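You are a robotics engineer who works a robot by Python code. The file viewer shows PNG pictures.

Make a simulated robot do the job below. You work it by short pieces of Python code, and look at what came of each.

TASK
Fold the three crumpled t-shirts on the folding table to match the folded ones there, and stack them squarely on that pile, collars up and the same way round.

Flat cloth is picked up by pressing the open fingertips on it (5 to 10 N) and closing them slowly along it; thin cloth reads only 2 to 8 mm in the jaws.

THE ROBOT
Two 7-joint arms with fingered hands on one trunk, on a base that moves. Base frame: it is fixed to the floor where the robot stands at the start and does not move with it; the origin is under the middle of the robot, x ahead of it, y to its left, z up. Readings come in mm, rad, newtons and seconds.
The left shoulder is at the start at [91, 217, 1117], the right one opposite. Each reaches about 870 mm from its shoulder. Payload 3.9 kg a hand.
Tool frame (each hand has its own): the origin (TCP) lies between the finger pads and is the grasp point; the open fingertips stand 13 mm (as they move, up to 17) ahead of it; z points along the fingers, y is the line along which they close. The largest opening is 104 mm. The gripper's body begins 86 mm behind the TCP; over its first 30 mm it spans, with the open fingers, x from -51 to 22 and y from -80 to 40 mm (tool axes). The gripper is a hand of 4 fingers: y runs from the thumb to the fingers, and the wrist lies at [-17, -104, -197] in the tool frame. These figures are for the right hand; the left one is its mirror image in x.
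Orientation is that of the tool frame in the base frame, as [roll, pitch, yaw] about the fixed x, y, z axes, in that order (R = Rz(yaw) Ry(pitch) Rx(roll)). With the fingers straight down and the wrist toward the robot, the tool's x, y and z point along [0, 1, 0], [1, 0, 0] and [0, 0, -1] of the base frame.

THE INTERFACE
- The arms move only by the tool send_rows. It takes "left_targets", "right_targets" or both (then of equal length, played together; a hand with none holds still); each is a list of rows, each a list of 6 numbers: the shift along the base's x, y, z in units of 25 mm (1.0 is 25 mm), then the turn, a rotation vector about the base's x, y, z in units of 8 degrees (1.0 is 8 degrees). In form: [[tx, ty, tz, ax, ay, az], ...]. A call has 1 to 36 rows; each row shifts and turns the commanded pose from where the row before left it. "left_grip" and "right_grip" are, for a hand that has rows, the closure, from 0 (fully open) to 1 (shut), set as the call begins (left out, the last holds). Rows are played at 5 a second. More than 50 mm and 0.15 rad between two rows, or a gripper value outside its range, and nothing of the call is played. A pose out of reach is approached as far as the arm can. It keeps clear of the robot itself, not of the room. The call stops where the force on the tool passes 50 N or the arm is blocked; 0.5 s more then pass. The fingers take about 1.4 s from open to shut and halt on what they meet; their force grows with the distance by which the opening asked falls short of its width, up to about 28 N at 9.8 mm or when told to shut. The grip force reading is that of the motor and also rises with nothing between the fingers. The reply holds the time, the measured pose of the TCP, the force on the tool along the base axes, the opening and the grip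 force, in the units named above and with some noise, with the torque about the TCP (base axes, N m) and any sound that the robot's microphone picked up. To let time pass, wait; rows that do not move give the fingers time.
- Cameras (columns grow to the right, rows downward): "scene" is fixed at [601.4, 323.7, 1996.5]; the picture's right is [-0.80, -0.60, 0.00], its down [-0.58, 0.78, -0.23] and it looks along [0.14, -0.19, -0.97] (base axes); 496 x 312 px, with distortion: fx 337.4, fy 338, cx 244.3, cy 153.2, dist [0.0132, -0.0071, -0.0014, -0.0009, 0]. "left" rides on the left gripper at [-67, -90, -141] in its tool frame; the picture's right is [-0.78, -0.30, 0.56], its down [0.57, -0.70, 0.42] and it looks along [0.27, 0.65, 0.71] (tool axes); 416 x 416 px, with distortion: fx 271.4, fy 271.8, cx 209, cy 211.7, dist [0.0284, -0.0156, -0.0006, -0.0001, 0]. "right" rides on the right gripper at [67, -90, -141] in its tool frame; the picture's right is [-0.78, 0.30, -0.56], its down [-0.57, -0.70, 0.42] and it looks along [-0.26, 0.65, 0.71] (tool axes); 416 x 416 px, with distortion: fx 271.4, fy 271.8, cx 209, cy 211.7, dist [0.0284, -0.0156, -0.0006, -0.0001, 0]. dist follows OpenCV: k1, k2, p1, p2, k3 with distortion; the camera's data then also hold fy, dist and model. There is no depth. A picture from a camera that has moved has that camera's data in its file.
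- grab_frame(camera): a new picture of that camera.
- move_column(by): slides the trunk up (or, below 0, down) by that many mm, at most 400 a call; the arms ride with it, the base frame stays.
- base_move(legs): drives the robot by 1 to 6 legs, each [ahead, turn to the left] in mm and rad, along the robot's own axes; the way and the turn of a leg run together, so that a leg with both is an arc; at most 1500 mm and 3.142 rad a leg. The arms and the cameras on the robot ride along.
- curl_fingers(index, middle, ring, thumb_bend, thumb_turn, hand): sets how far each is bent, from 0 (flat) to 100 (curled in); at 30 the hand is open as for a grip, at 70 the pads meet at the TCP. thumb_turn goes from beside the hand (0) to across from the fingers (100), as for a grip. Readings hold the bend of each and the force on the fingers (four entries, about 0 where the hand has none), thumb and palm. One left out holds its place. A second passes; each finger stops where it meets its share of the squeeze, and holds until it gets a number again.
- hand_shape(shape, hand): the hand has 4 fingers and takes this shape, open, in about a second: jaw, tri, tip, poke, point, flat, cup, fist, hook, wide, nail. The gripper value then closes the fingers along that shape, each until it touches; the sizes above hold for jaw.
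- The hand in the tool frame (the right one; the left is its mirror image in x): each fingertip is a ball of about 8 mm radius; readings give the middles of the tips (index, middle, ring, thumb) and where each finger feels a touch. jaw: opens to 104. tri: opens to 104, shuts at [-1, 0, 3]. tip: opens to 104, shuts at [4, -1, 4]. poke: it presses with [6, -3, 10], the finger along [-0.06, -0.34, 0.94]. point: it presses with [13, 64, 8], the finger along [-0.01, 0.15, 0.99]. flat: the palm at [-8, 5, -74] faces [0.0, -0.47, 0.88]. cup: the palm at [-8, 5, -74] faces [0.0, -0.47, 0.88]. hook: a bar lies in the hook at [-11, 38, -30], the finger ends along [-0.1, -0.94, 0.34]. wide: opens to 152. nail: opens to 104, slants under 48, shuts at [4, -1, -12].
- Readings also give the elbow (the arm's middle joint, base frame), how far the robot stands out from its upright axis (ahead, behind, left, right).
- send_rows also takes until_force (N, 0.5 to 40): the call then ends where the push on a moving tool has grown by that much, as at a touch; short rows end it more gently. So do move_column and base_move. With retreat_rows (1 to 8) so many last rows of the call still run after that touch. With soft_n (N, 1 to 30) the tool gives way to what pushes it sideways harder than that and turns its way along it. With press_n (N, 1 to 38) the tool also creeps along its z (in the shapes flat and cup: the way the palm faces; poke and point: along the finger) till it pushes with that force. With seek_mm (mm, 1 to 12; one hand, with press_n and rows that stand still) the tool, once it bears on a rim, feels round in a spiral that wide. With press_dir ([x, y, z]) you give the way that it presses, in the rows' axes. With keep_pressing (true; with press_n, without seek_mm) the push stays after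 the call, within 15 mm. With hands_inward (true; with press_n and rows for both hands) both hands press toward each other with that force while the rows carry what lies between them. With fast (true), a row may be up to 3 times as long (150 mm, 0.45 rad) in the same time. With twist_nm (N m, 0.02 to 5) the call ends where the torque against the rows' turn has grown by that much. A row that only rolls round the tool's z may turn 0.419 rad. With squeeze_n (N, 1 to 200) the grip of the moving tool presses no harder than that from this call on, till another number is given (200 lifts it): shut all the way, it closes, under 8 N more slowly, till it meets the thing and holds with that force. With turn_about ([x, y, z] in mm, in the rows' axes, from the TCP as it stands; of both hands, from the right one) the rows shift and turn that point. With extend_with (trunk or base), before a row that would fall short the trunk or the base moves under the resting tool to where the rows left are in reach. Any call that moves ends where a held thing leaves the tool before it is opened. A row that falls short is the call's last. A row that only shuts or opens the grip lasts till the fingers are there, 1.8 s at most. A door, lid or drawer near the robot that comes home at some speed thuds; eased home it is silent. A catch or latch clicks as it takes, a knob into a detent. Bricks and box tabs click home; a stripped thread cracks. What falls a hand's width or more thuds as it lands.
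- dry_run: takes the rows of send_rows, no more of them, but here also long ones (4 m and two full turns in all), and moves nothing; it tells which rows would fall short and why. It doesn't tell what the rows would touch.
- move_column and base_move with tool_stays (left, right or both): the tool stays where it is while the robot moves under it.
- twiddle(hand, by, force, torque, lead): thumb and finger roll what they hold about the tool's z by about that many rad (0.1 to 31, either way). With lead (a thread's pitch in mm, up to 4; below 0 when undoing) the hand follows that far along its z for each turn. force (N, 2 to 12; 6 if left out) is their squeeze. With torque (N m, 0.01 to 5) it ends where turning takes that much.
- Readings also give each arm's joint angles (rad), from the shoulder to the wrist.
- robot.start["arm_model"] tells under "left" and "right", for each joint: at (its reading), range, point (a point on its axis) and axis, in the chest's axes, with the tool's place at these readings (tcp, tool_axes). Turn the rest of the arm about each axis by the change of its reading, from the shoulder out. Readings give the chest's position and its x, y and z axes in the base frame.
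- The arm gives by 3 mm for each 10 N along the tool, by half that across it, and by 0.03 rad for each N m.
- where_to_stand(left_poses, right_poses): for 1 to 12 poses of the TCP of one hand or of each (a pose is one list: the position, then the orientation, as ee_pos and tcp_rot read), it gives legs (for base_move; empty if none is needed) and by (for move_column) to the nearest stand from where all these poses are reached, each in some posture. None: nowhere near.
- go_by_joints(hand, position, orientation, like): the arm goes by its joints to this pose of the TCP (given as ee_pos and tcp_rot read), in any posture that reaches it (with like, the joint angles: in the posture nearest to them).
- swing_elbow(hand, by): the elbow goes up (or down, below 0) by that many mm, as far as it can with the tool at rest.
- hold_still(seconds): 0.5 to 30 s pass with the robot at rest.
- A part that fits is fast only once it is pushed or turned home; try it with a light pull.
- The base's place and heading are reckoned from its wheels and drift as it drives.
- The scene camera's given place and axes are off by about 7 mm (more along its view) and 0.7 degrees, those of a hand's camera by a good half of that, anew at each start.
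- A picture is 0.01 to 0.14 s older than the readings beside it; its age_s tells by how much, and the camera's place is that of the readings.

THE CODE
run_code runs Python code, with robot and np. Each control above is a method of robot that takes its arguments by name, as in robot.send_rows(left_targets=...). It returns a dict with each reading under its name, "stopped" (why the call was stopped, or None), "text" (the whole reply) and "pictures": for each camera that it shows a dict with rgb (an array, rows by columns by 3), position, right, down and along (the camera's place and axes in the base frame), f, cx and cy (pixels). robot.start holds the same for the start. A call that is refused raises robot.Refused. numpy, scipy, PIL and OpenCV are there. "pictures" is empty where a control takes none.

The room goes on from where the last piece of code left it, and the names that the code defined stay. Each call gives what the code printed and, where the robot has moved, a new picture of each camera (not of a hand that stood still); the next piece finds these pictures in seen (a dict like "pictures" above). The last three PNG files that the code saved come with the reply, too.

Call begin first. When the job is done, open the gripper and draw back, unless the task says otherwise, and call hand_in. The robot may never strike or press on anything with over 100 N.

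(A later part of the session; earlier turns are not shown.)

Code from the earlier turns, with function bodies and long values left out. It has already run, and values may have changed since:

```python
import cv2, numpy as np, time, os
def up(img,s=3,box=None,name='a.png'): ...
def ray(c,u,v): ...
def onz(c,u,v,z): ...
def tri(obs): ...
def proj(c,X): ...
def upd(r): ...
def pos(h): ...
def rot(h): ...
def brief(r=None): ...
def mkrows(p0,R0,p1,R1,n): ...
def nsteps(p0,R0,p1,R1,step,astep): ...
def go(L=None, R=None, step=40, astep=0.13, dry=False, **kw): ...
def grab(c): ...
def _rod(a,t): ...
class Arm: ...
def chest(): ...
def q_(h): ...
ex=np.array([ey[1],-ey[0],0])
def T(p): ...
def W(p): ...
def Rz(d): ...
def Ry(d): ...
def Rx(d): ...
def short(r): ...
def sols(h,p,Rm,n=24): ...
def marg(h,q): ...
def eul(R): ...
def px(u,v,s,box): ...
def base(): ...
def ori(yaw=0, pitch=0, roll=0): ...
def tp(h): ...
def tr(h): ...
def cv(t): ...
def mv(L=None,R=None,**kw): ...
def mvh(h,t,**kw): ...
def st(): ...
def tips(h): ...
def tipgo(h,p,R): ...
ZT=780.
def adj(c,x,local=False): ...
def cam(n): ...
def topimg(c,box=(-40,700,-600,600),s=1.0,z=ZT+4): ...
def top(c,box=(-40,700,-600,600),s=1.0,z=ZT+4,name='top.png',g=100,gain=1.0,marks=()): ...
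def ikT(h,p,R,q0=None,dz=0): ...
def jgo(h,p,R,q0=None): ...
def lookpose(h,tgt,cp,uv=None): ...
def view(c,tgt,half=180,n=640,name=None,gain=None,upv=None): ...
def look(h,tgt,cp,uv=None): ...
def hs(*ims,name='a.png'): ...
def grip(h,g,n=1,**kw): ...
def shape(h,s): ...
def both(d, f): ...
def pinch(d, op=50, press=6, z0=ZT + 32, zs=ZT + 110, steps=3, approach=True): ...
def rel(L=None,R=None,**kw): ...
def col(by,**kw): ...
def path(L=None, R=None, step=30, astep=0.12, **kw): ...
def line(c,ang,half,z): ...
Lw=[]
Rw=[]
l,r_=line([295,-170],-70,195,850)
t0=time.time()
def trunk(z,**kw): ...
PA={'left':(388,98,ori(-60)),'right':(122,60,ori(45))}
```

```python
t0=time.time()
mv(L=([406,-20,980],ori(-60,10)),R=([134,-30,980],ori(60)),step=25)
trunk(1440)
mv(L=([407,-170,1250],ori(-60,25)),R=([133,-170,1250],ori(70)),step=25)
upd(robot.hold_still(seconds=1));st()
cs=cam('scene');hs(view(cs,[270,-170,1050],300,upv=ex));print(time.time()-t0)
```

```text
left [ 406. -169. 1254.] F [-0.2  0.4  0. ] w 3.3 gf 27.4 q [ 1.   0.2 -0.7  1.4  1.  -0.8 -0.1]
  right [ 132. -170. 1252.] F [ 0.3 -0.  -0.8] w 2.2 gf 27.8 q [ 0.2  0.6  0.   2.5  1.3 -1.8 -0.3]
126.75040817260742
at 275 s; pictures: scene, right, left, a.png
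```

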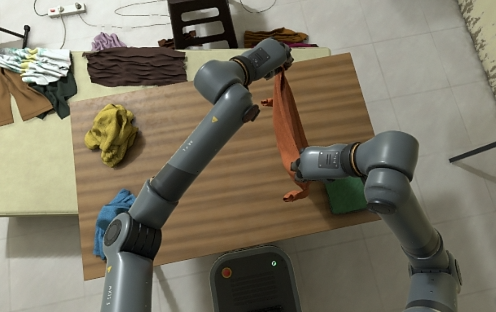

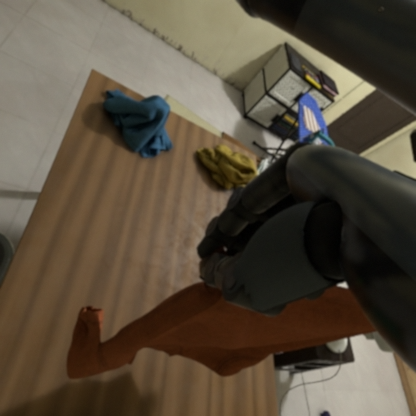

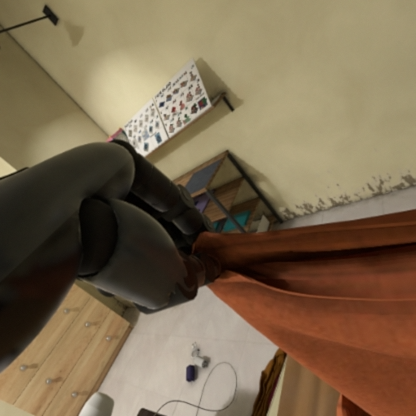

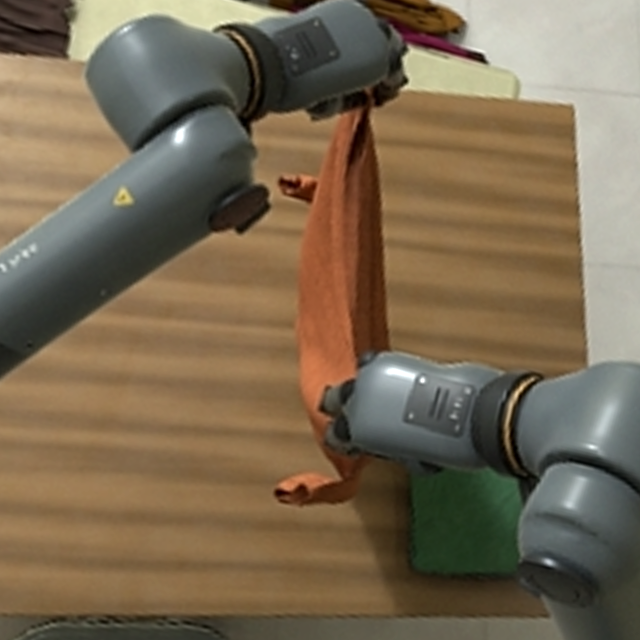

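```python
t0=time.time()
def two(Y,z,xl=407,xr=133,RL=None,RR=None,dy=0): return ([xl,Y+dy,z],RL),([xr,Y-dy,z],RR)
def lay(wps,step=25,**kw):
    w=[two(*a) if isinstance(a,tuple) else two(**a) for a in wps]
    return path(L=[a[0] for a in w],R=[a[1] for a in w],step=step,**kw)
lay([(-225,1215),(-170,1180),(-20,1060,407,133,ori(-60,15),ori(65))]);st()
trunk(1300,tool_stays='both')
lay([(130,900,407,133,ori(-60,5),ori(60))]);st()
trunk(1200,tool_stays='both')
lay([(200,825,407,133,ori(-60),ori(55))]);st()
top(cam('scene'));print(time.time()-t0)
```

```text
left [ 408.  -19. 1059.] F [-0.5  0.5 -0.9] w 3.2 gf 28.0 q [ 0.8  0.5 -0.9  1.2  1.3 -0.7 -0.5]
  right [ 134.  -19. 1059.] F [ 0.8 -0.   0. ] w 2.1 gf 28.4 q [ 0.1  0.5 -0.7  2.2  0.6 -1.3 -0.2]
  left [407. 130. 899.] F [-0.4  0.2  0. ] w 3.2 gf 28.3 q [ 0.8  0.7 -0.8  1.2  1.4 -0.9 -0.7]
  right [133. 130. 897.] F [ 0.9  0.2 -0.4] w 0.9 gf 28.0 q [ 0.3  0.2 -1.1  1.9  0.3 -1.2  0.2]
  left [408. 199. 824.] F [-0.7 -0.2  0.2] w 3.3 gf 27.9 q [ 0.8  0.8 -0.7  1.2  1.5 -1.  -0.7]
  right [134. 199. 825.] F [ 0.5 -0.9 -0.3] w 1.3 gf 28.2 q [ 0.6  0.1 -1.2  1.7  0.3 -1.2  0.5]
215.93342995643616
at 291 s; pictures: scene, right, left, top.png
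```

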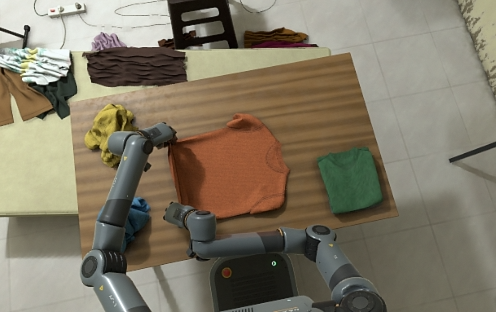

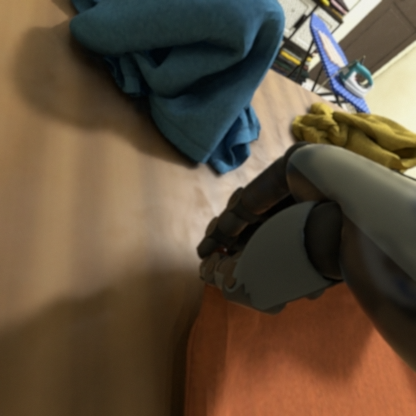

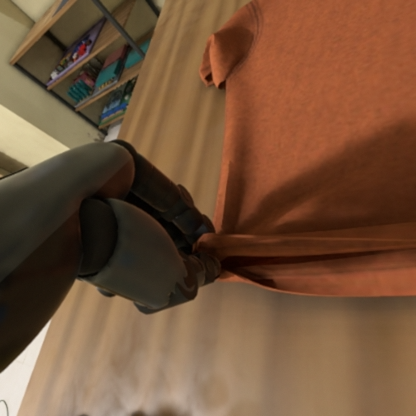

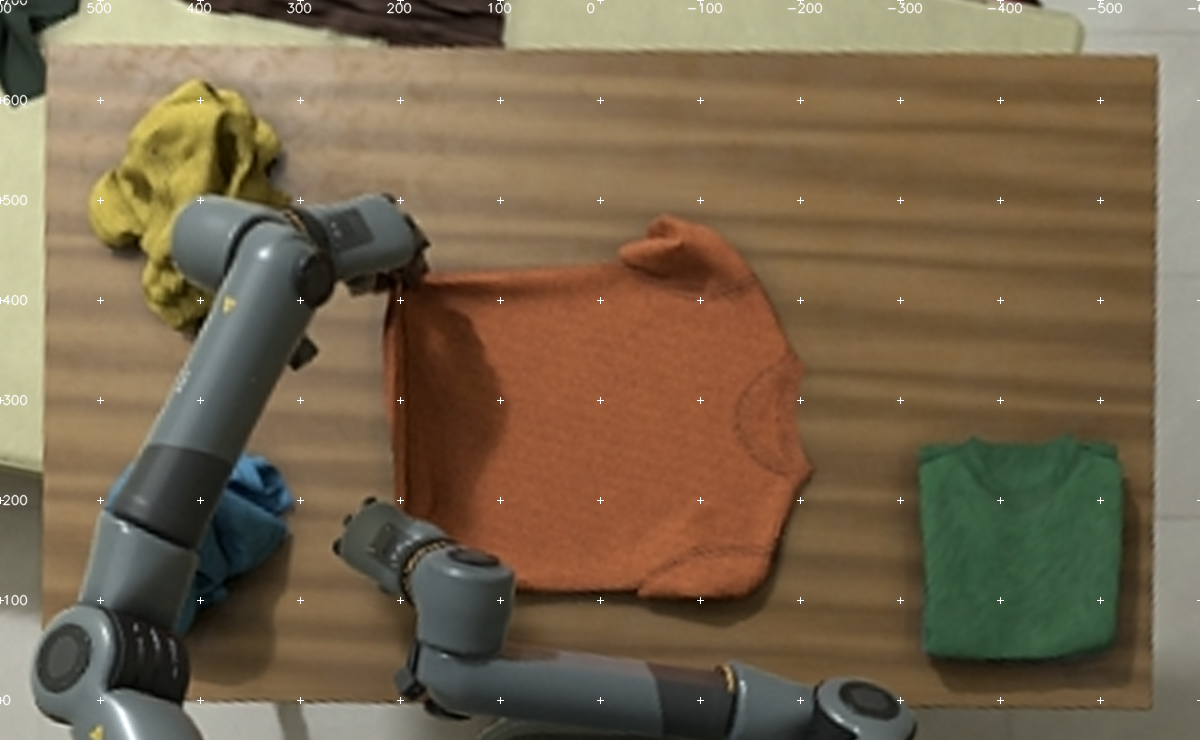

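```python
t0=time.time()
lay([(212,796,408,132)],step=12)
grip('both',0.6);rel(L=[0,15,100],R=[0,15,100],step=25);st()
mv(L=([300,330,1000],ori(-60)),R=([170,-100,980],ori(55)))
cR=look('right',[280,-120,785],[200,-290,1130],uv=(120,190));st()
cs=cam('scene');cL=cam('left')
top(cs);top(cR,box=(50,520,-260,120),s=2,g=50,name='a.png',gain=1.2);print(time.time()-t0)
```

```text
left [405. 226. 894.] F [ 0.6  0.5 -0.5] w 40.1 gf 0.1 q [ 0.8  0.9 -0.7  1.3  1.5 -1.1 -0.7]
  right [132. 228. 895.] F [ 0.9  0.4 -0.6] w 43.2 gf 0.0 q [ 0.7  0.  -1.2  1.8  0.4 -1.3  0.6]
  left [ 300.  331. 1003.] F [ 0.3 -0.1 -0.4] w 40.1 gf 0.0 q [ 0.5  1.4 -0.3  1.8  1.8 -1.2 -0.7]
  right [ 271. -279.  965.] F [ 0.1 -0.4  0. ] w 43.3 gf 0.0 q [ 0.5  1.1 -0.4  1.9  1.5 -1.4 -0. ]
139.50116229057312
at 303 s; pictures: scene, right, left, top.png, a.png
```

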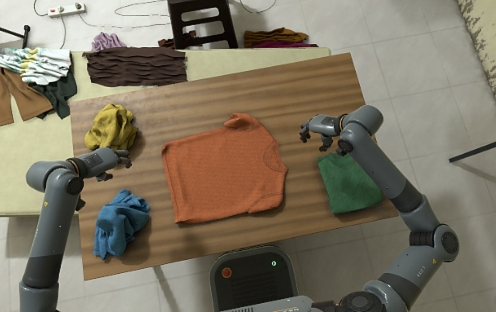

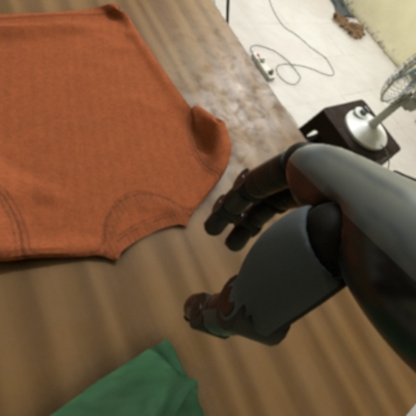

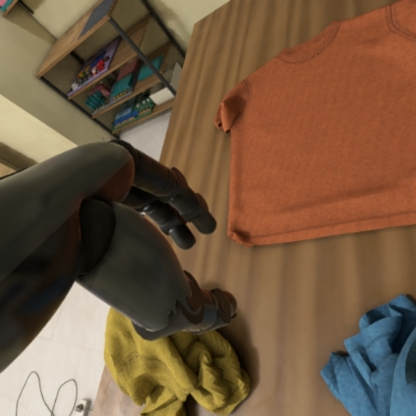

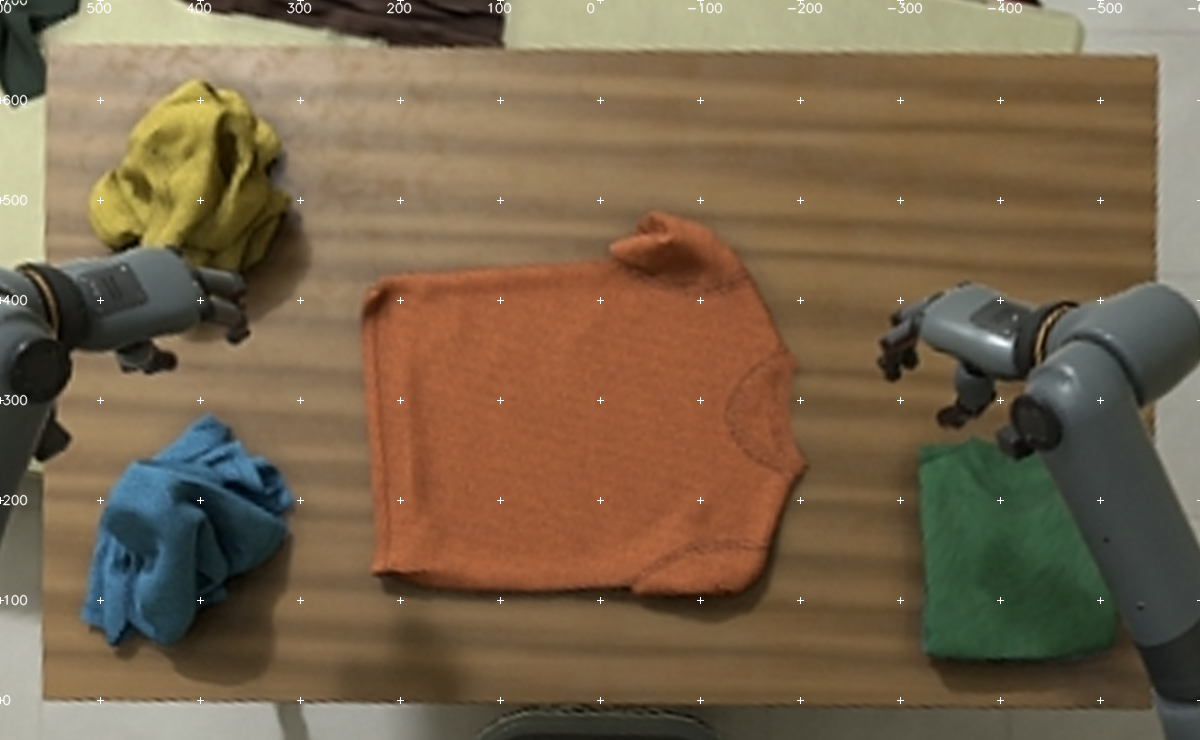

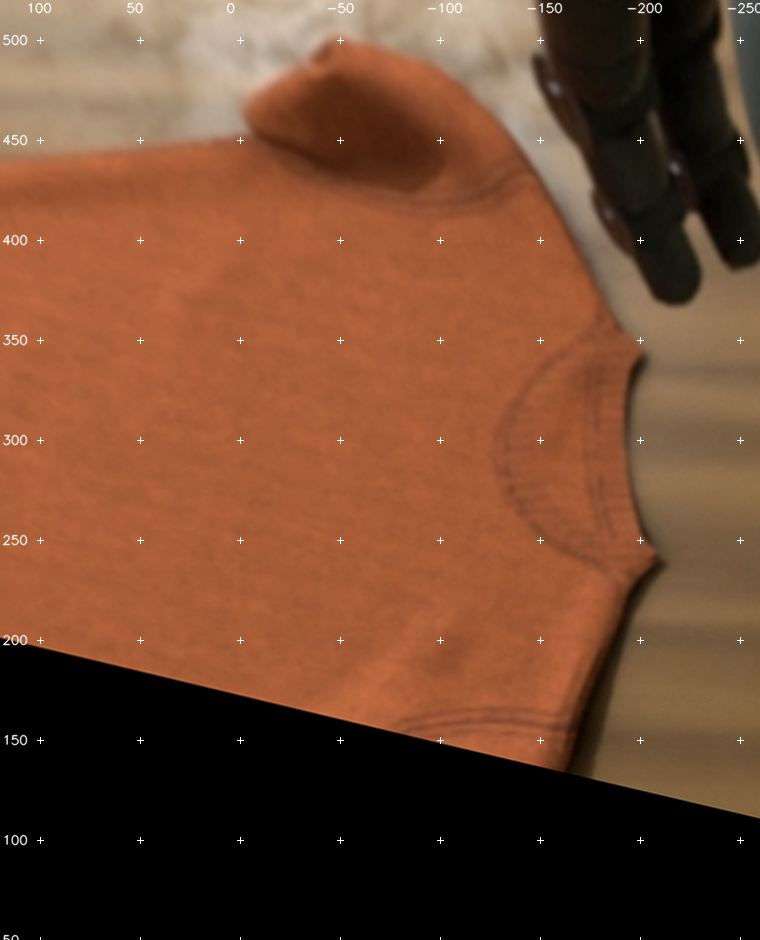

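```python
t0=time.time()
V1=view(cL,[460,-60,795],90,n=500)
c1=look('right',[460,-60,795],[400,-170,1010],uv=(130,210));V2=view(c1,[460,-60,795],90,n=500);st()
c2=look('left',[130,-80,785],[40,120,1000],uv=(290,210));V3=view(c2,[130,-80,785],110,n=500);st()
hs(V1,V2,V3);print(time.time()-t0)
```

```text
left [ 300.  330. 1002.] F [ 0.2 -0.2  0.4] w 40.1 gf 0.2 q [ 0.5  1.4 -0.3  1.8  1.8 -1.2 -0.7]
  right [ 420. -143.  833.] F [-1.  -0.2  0.4] w 43.3 gf 0.1 q [ 0.8  0.6 -0.6  1.1  1.2 -1.1  0.8]
  left [139.  43. 870.] F [-0.4 -0.3  0.4] w 40.1 gf 0.0 q [ 0.2  1.  -0.7  2.4  0.9 -0.7  0.2]
  right [ 420. -143.  833.] F [ 0.3 -0.2 -1. ] w 43.3 gf 0.2 q [ 0.8  0.6 -0.6  1.1  1.2 -1.1  0.8]
7.392258405685425
at 306 s; pictures: scene, right, left, a.png
```

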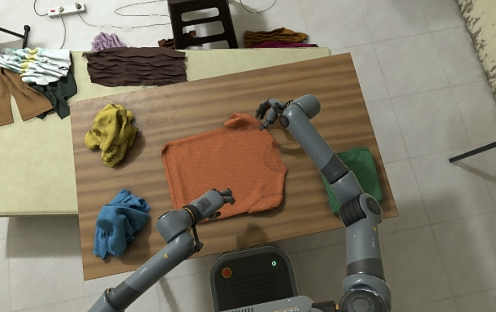

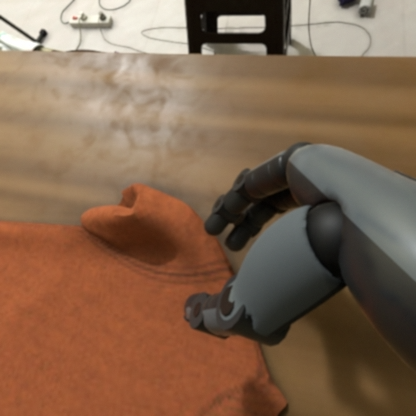

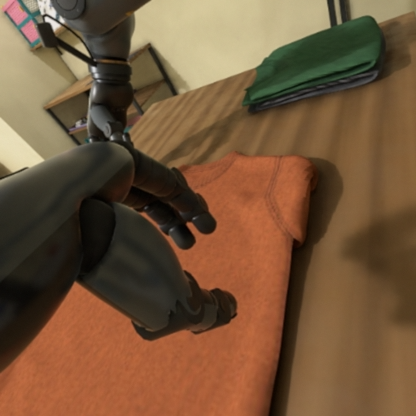

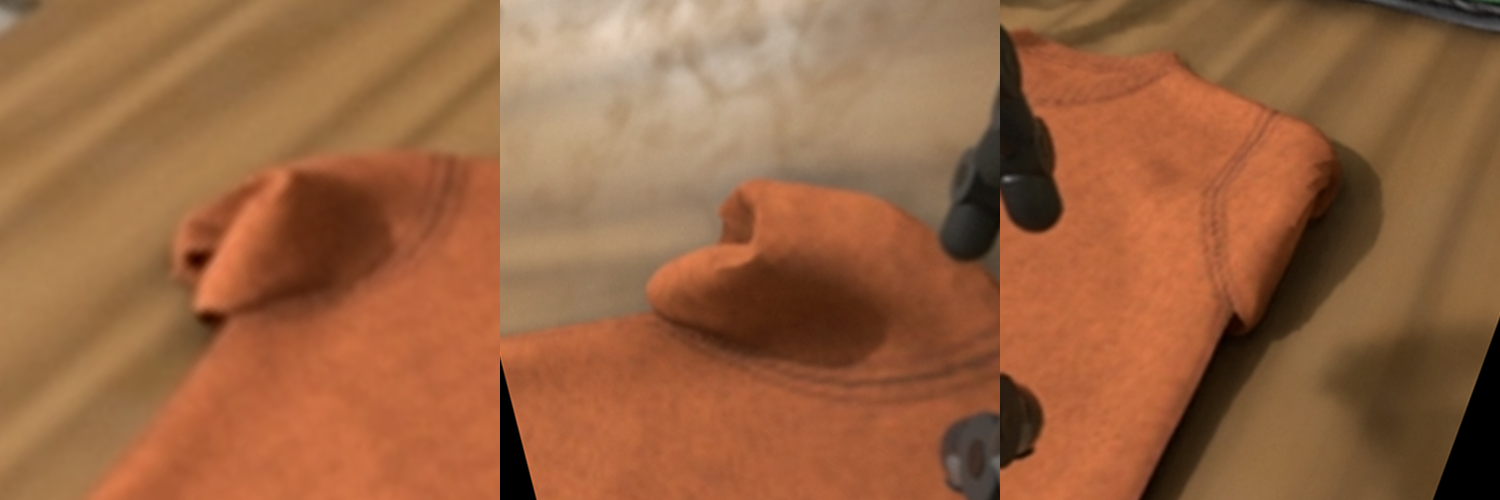

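```python
t0=time.time()
_lp=lookpose
def lookpose(h,tgt,cp,uv=None):
    cp=np.array(cp,float)
    for k in range(4):
        b=_lp(h,tgt,cp,uv)
        if b[1][2]>=895: break
        cp=cp+[0,0,900-b[1][2]]
    return b
PA={'left':(182,-163,ori(-70)),'right':(408,-143,ori(55))}
pinch(PA,op=44,zs=ZT+90,steps=2)
path(L=[([183,-130,860],None),([183,-70,970],None)],R=[([409,-110,860],None),([409,-55,970],None)],step=20)
upd(robot.hold_still(seconds=1));st()
top(cam('scene'));print(time.time()-t0)
```

```text
pressed {'left': [181.0, -163.0, 794.0], 'right': [408.0, -144.0, 793.0]}
shut {'left': ([180.0, -163.0, 792.0], 3.4, 28.0), 'right': ([408.0, -144.0, 793.0], 8.3, 28.1)}
  left [184. -70. 967.] F [ 0.3  1.  -0.5] w 2.9 gf 27.5 q [ 0.8  0.6 -0.9  2.2  1.  -1.3  0.2]
  right [409. -55. 966.] F [-0.4  0.3 -0.2] w 1.2 gf 27.6 q [ 1.   0.6 -0.7  1.4  1.2 -1.2 -0.2]
92.2983386516571
at 320 s; pictures: scene, right, left, top.png
```

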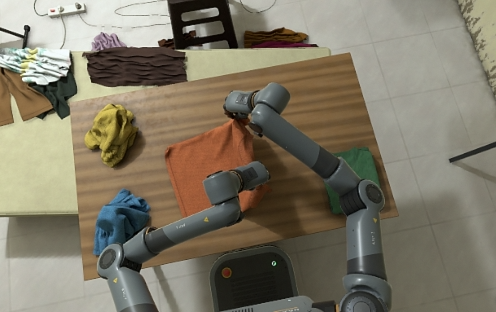

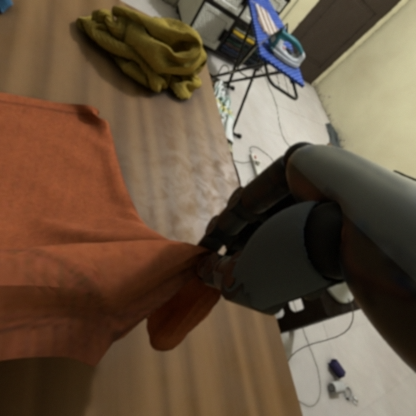

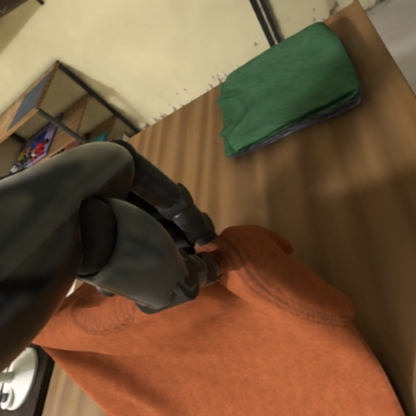

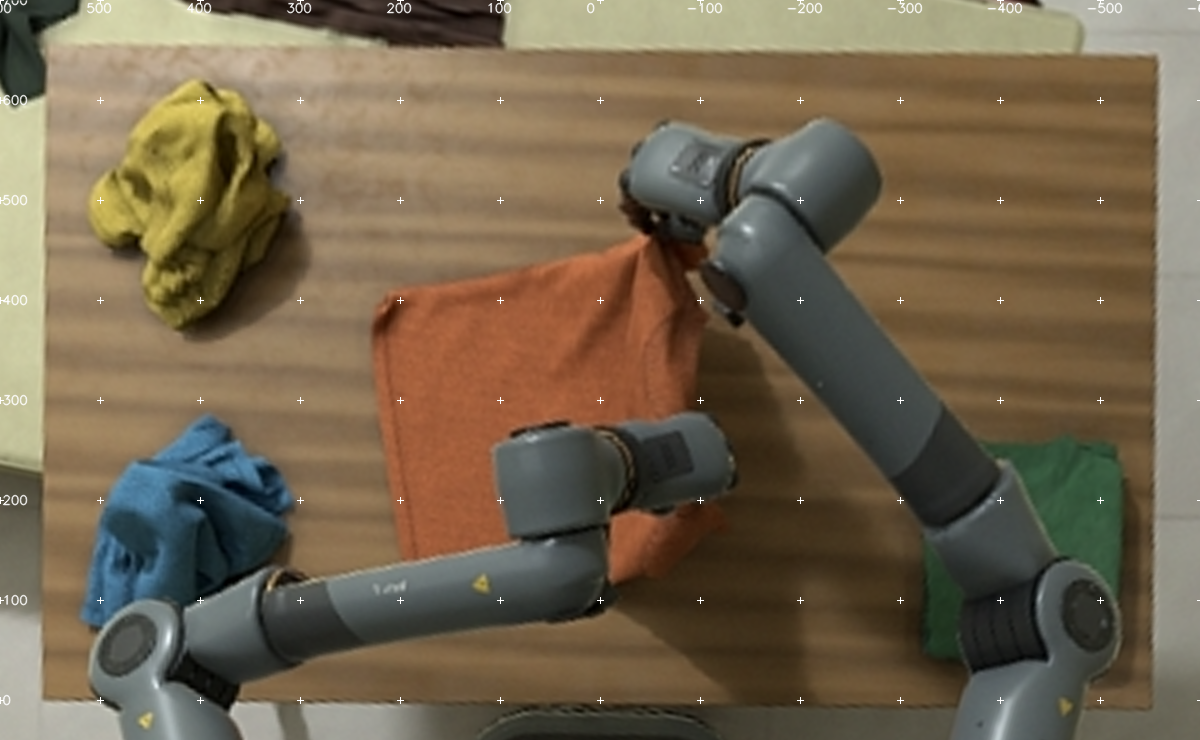

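```python
t0=time.time()
path(L=[([178,-135,905],None),([205,-135,860],None),([225,-130,825],None),([232,-130,800],None)],
     R=[([406,-120,905],None),([380,-120,860],None),([360,-118,825],None),([353,-118,800],None)],step=12)
st();grip('both',0.6);rel(L=[0,0,110],R=[0,0,110],step=25)
def park():
    mv(L=([250,340,1000],ori(-60)),R=([250,-340,1000],ori(60)))
park();st()
cs=cam('scene');top(cs,box=(0,600,-350,350),s=1.5);print(time.time()-t0)
```

```text
left [ 232. -129.  799.] F [0.  0.6 1.2] w 3.0 gf 27.6 q [ 0.7  0.4 -1.1  1.6  0.8 -0.9  0. ]
  right [ 352. -118.  798.] F [ 0.3 -0.   0.2] w 1.1 gf 28.4 q [ 0.6  0.7 -0.8  1.5  1.1 -0.9 -0.3]
  left [252. 338. 999.] F [ 0.1 -0.1 -0.6] w 43.1 gf 0.1 q [ 0.2  1.4 -0.   1.9  1.8 -1.2 -0.6]
  right [ 250. -339. 1003.] F [-0.1 -0.2 -0.7] w 41.9 gf 0.1 q [ 0.3  1.3 -0.1  1.9  1.8 -1.3 -0.6]
66.1506507396698
at 330 s; pictures: scene, right, left, top.png
```

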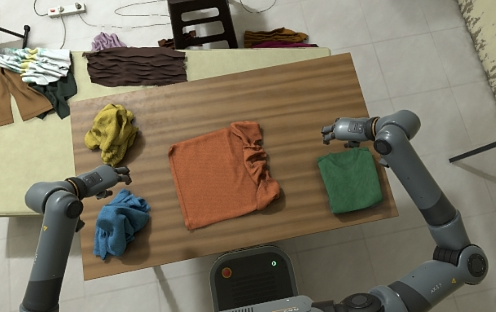

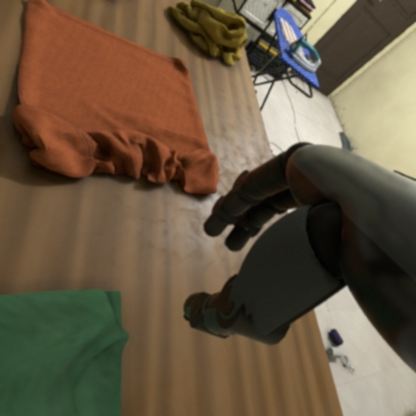

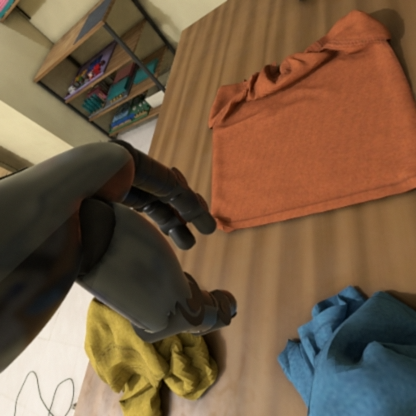

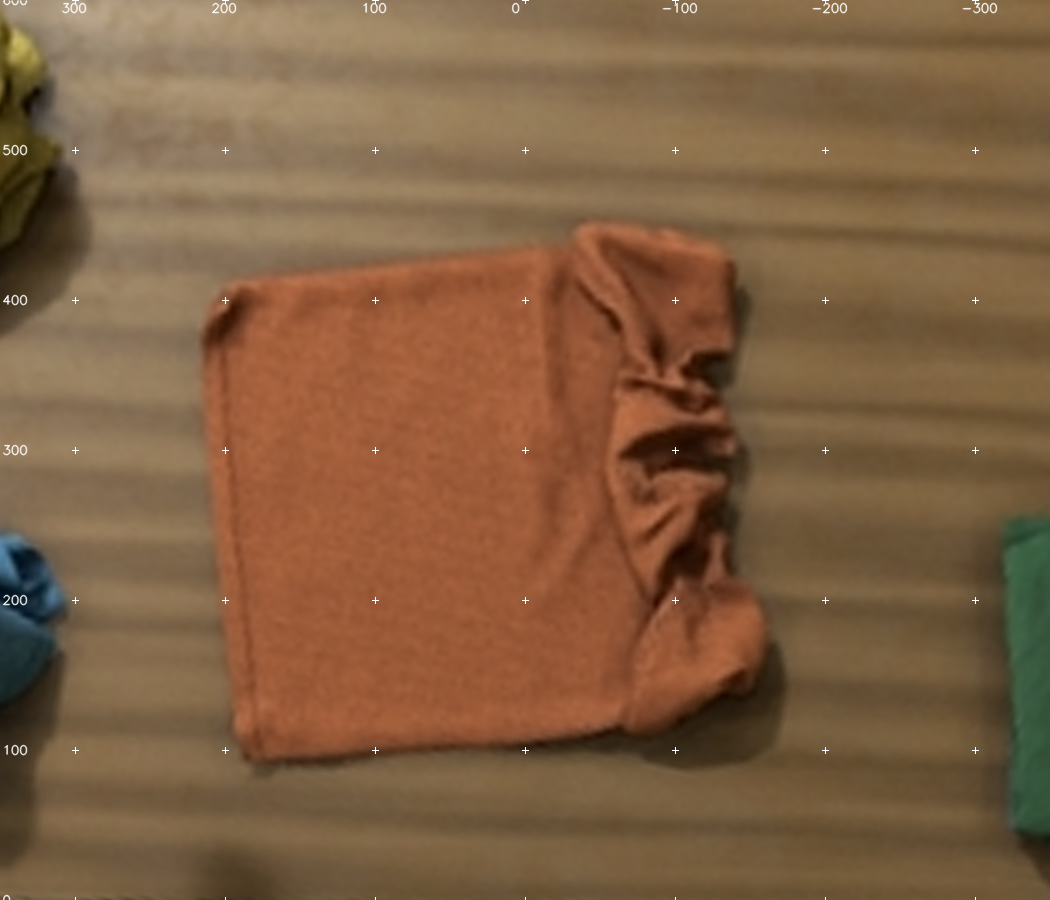

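```python
t0=time.time()
c1=look('right',[390,-100,790],[380,-260,1030],uv=(130,200));st()
c2=look('right',[150,-120,790],[120,-300,1040],uv=(130,200));st()
a=top(c1,box=(300,500,-200,0),s=3.2,g=50,name=None,z=795,gain=1.2);b=top(c2,box=(60,260,-220,-20),s=3.2,g=50,name=None,z=795,gain=1.2)
hs(a,b);print(time.time()-t0)
```

```text
left [252. 337. 999.] F [ 0.3 -0.4  0.3] w 43.1 gf 0.1 q [ 0.2  1.4 -0.   1.9  1.8 -1.2 -0.6]
  right [ 361. -229.  897.] F [0.4 0.5 0.6] w 41.9 gf 0.1 q [ 0.8  0.7 -0.5  1.2  1.4 -1.5  0.6]
  left [252. 337. 999.] F [ 0.3 -0.  -0.2] w 43.1 gf 0.0 q [ 0.2  1.4 -0.   1.9  1.8 -1.2 -0.6]
  right [ 184. -246.  898.] F [-0.7 -0.4  0.2] w 41.9 gf 0.1 q [ 0.2  1.2 -0.3  2.   1.7 -1.2 -0.4]
11.296036958694458
at 334 s; pictures: scene, right, a.png
```

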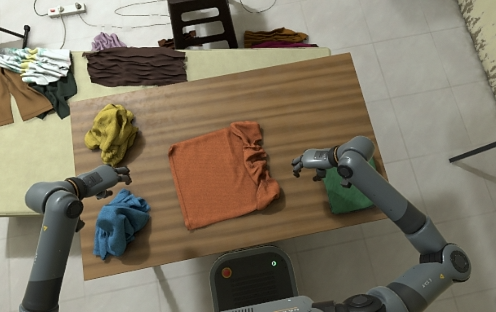

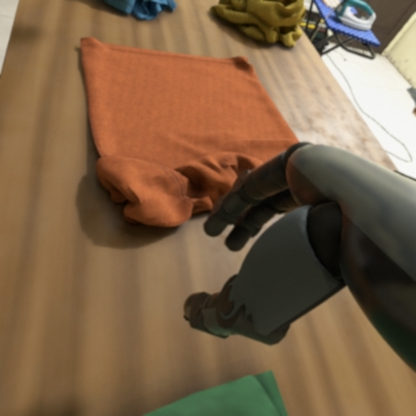

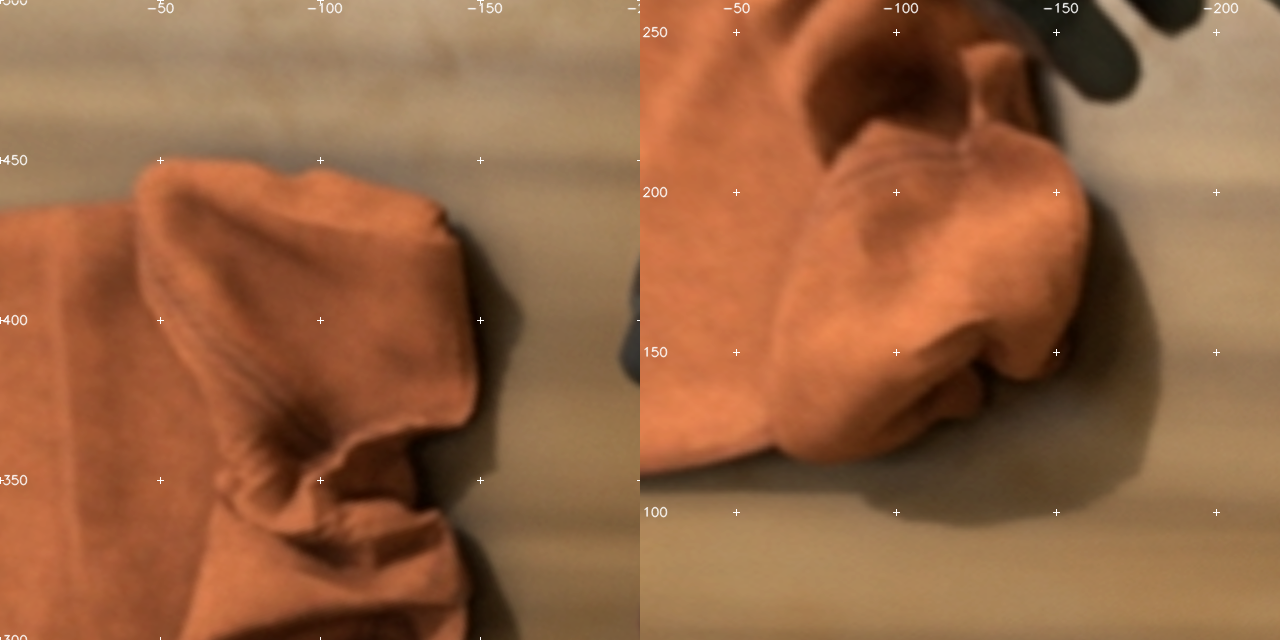

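```python
t0=time.time()
PA={'left':(152,-135,ori(-60)),'right':(422,-125,ori(50))}
pinch(PA,op=50,zs=ZT+100,z0=ZT+45,steps=2)
path(L=[([140,-145,835],None),([105,-175,830],None)],R=[([432,-130,835],None),([465,-150,830],None)],step=12)
upd(robot.hold_still(seconds=.5));st()
top(cam('scene'),box=(0,600,-350,350),s=1.5);print(time.time()-t0)
```

```text
pressed {'left': [152.0, -136.0, 801.0], 'right': [423.0, -124.0, 803.0]}
shut {'left': ([152.0, -137.0, 793.0], 6.7, 28.0), 'right': ([421.0, -124.0, 795.0], 3.2, 28.7)}
  left [ 106. -175.  827.] F [ 1.   0.5 -1.4] w 4.6 gf 27.6 q [ 0.6  0.3 -1.3  1.9  0.3 -1.2  0.5]
  right [ 467. -151.  826.] F [0. 0. 0.] w 3.2 gf 27.8 q [ 1.   0.4 -0.7  0.8  1.3 -1.  -0.6]
125.21769046783447
at 348 s; pictures: scene, right, left, top.png
```

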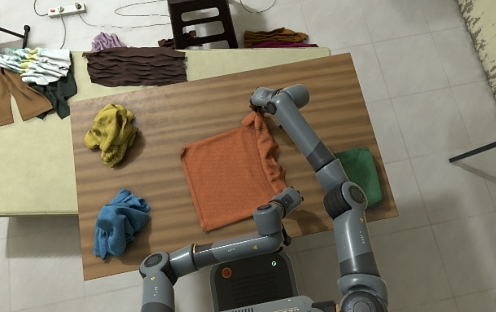

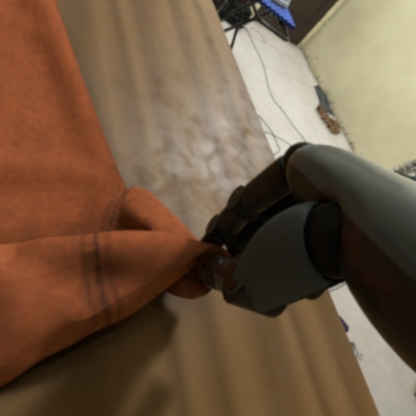

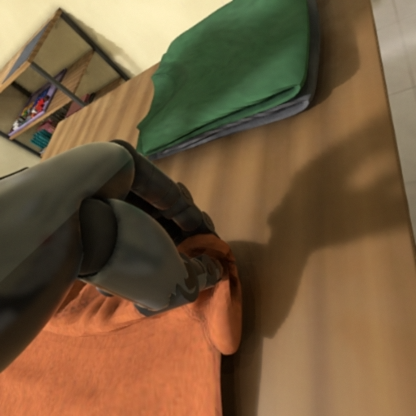

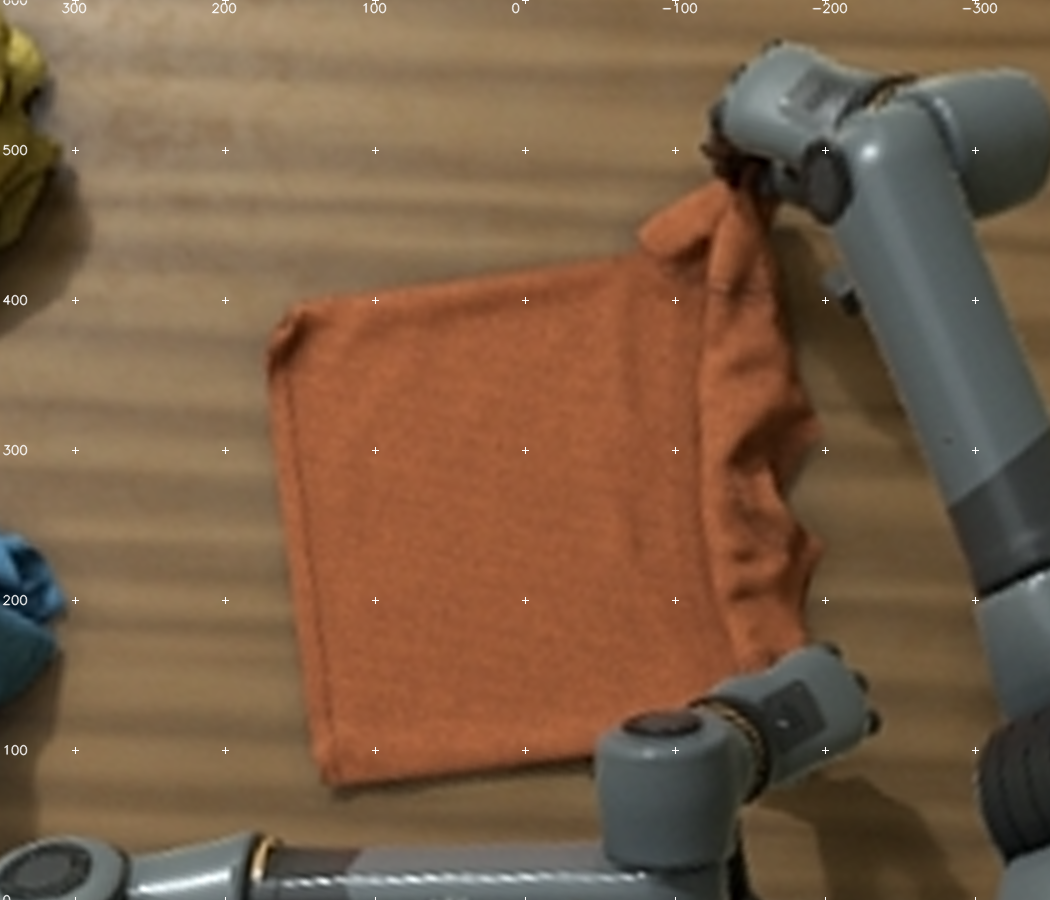

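```python
t0=time.time()
path(L=[([108,-120,920],None)],R=[([478,-115,920],ori(45,15))],step=20)
trunk(1330)
path(L=[([112,10,1120],None)],R=[([490,10,1120],ori(45,25))],step=20)
upd(robot.hold_still(seconds=.5));st()
cs=cam('scene');hs(view(cs,[300,0,950],300,upv=ex));print(time.time()-t0)
```

```text
left [ 110.   12. 1120.] F [ 0.7  0.7 -0.6] w 4.9 gf 28.4 q [ 0.2  0.1 -0.6  2.5  0.4 -1.9 -0.1]
  right [ 490.   10. 1120.] F [-0.6  0.4 -0.2] w 2.9 gf 28.3 q [ 1.   0.4 -0.7  1.3  1.  -0.7 -0.1]
136.80712413787842
at 358 s; pictures: scene, right, left, a.png
```

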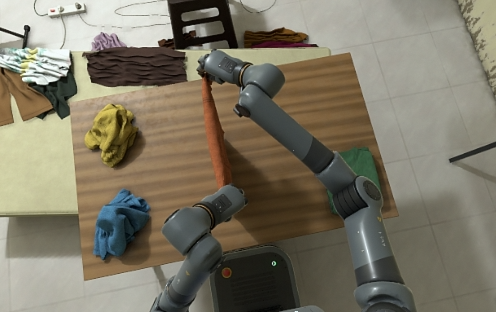

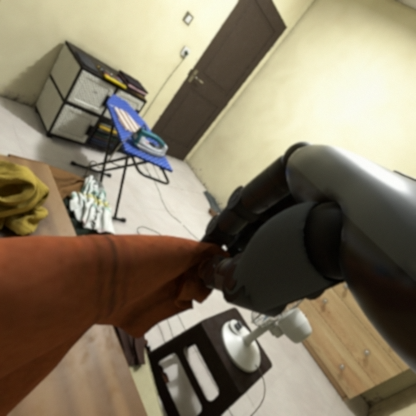

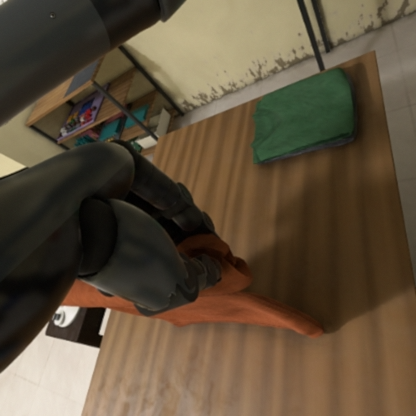

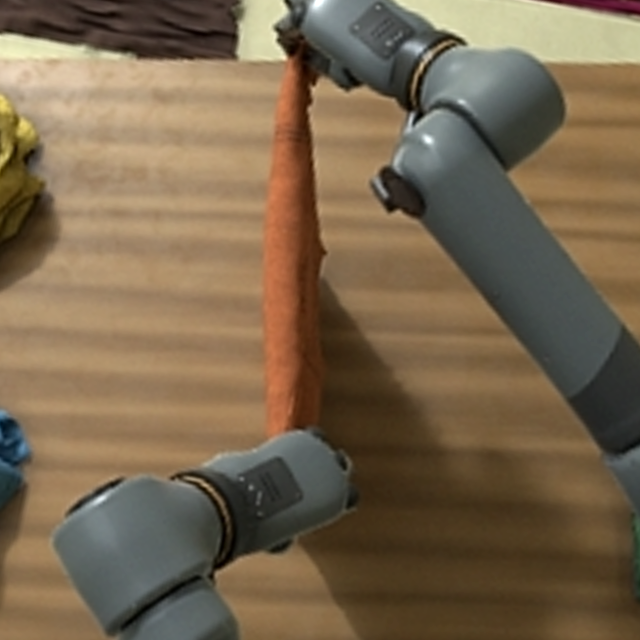

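```python
t0=time.time()
trunk(1400)
path(L=[([112,140,1150],ori(-70))],R=[([488,140,1150],ori(50,25))],step=25);st()
path(L=[([108,110,1120],None),([100,-30,1010],ori(-65))],R=[([484,110,1120],None),([476,-30,1010],ori(50,15))],step=22);st()
trunk(1220,tool_stays='right');st()
print(time.time()-t0)
```

```text
! left hand out of reach, approached as far as the arm can: row 2 (row 2: joint 4, 6 at its end (1 is at the shoulder); short by 12.0 mm and 0.017 rad)
  left [ 113.   42. 1182.] F [-0.6  0.3 -0.1] w 4.9 gf 27.6 q [ 0.1 -0.  -0.4  2.5  0.4 -2.  -0.3]
  right [ 488.   52. 1178.] F [-1.7  0.6 -0.4] w 2.9 gf 28.0 q [ 1.   0.3 -0.7  1.2  1.  -0.7 -0.1]
  left [  99.  -29. 1010.] F [ 0.2 -0.9  0.3] w 4.8 gf 28.0 q [-0.1  0.2 -0.7  2.2  0.3 -1.4 -0.3]
  right [ 476.  -28. 1010.] F [-0.3  0.9 -0.4] w 2.9 gf 27.8 q [ 1.   0.3 -0.7  0.8  1.3 -0.7 -0.7]
  left [ 99. -28. 828.] F [ 3.5 -0.5  1.1] w 4.8 gf 28.3 q [-0.1  0.2 -0.8  2.2  0.3 -1.4 -0.3]
  right [ 476.  -29. 1010.] F [-3.6  0.4 -2.2] w 2.8 gf 27.8 q [ 1.1  0.5 -0.7  1.2  1.2 -0.9 -0.3]
136.17654705047607
at 369 s; pictures: scene, right, left
```

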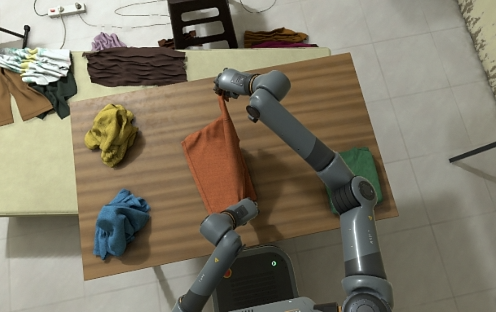

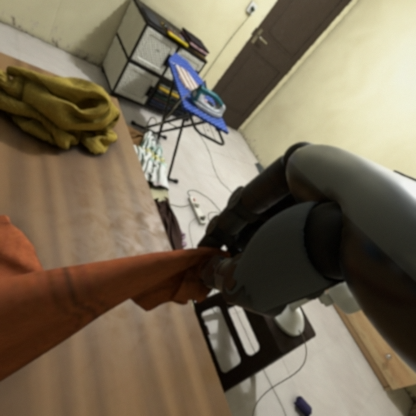

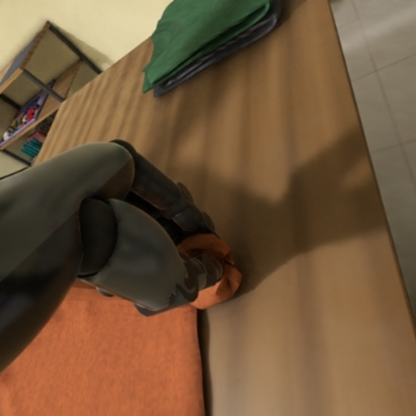

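```python
t0=time.time()
trunk(1380,tool_stays='right')
path(L=[([100,-20,1050],None),([98,-120,950],None)],R=[([474,-20,1050],None),([472,-120,950],None)],step=22);st()
trunk(1280,tool_stays='both')
path(L=[([98,-215,858],None)],R=[([472,-215,858],ori(50,5))],step=20);st()
cs=cam('scene');top(cs,box=(0,600,-350,350),s=1.5)
print(time.time()-t0)
```

```text
left [  98. -120.  950.] F [ 0.6  0.3 -0.6] w 4.8 gf 27.6 q [ 0.1  0.2 -1.   1.9  0.2 -1.2 -0. ]
  right [ 472. -119.  951.] F [-0.1  0.4  0. ] w 2.8 gf 28.2 q [ 0.9  0.3 -0.6  0.6  1.5 -0.7 -1. ]
  ! right hand out of reach, approached as far as the arm can: row 7 (row 7: the arm is stretched; short by 10.0 mm and 0.017 rad)
  left [  98. -216.  856.] F [ 0.2 -0.2  0.2] w 4.8 gf 27.8 q [ 0.4  0.1 -1.2  1.7  0.3 -1.1  0.3]
  right [ 469. -209.  862.] F [-1.3 -1.3 -0.7] w 2.8 gf 28.0 q [ 1.1  0.4 -0.6  0.3  1.6 -0.9 -1.1]
137.52201175689697
at 379 s; pictures: scene, right, left, top.png
```

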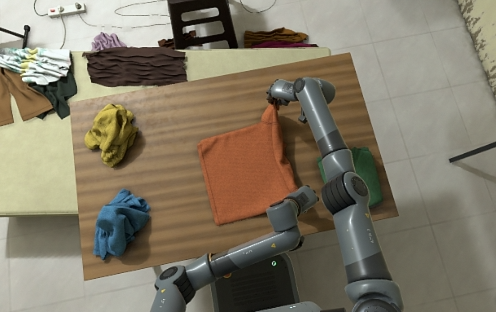

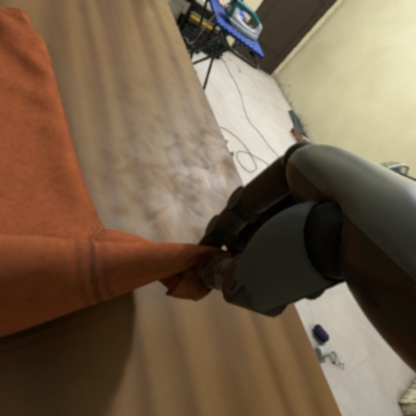

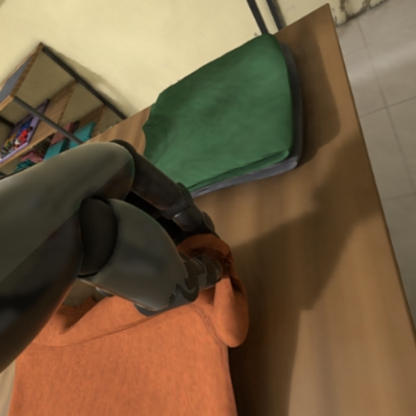

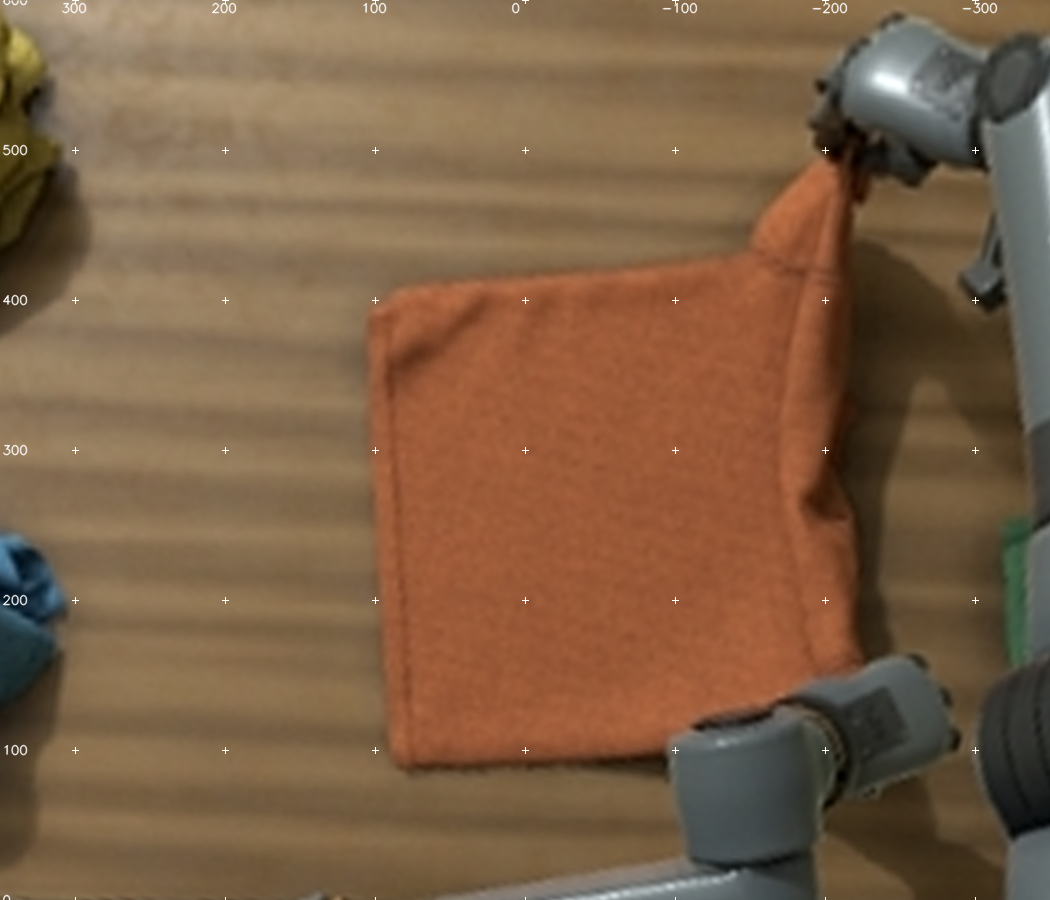

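```python
t0=time.time()
trunk(1200,tool_stays='both')
path(L=[([98,-213,838],None),([98,-170,815],None),([98,-135,798],None)],R=[([470,-207,838],None),([470,-165,815],ori(50)),([470,-130,798],None)],step=12);st()
grip('both',0.55);rel(L=[0,0,110],R=[0,0,110],step=25)
park();cs=cam('scene');top(cs,box=(0,600,-350,350),s=1.5)
print(time.time()-t0)
```

```text
! right hand out of reach, approached as far as the arm can: row 1
  ! right hand out of reach, approached as far as the arm can: row 4 (row 4: the arm is stretched; short by 9.0 mm and 0.017 rad)
  left [  98. -204.  832.] F [-0.4 -0.2  0. ] w 4.8 gf 28.6 q [ 0.4  0.1 -1.2  1.7  0.3 -1.1  0.3]
  right [ 469. -207.  838.] F [-0.3  0.2  1.2] w 2.8 gf 27.6 q [ 1.1  0.4 -0.7  0.4  1.6 -0.9 -1.1]
67.72821521759033
at 388 s; pictures: scene, right, left, top.png
```

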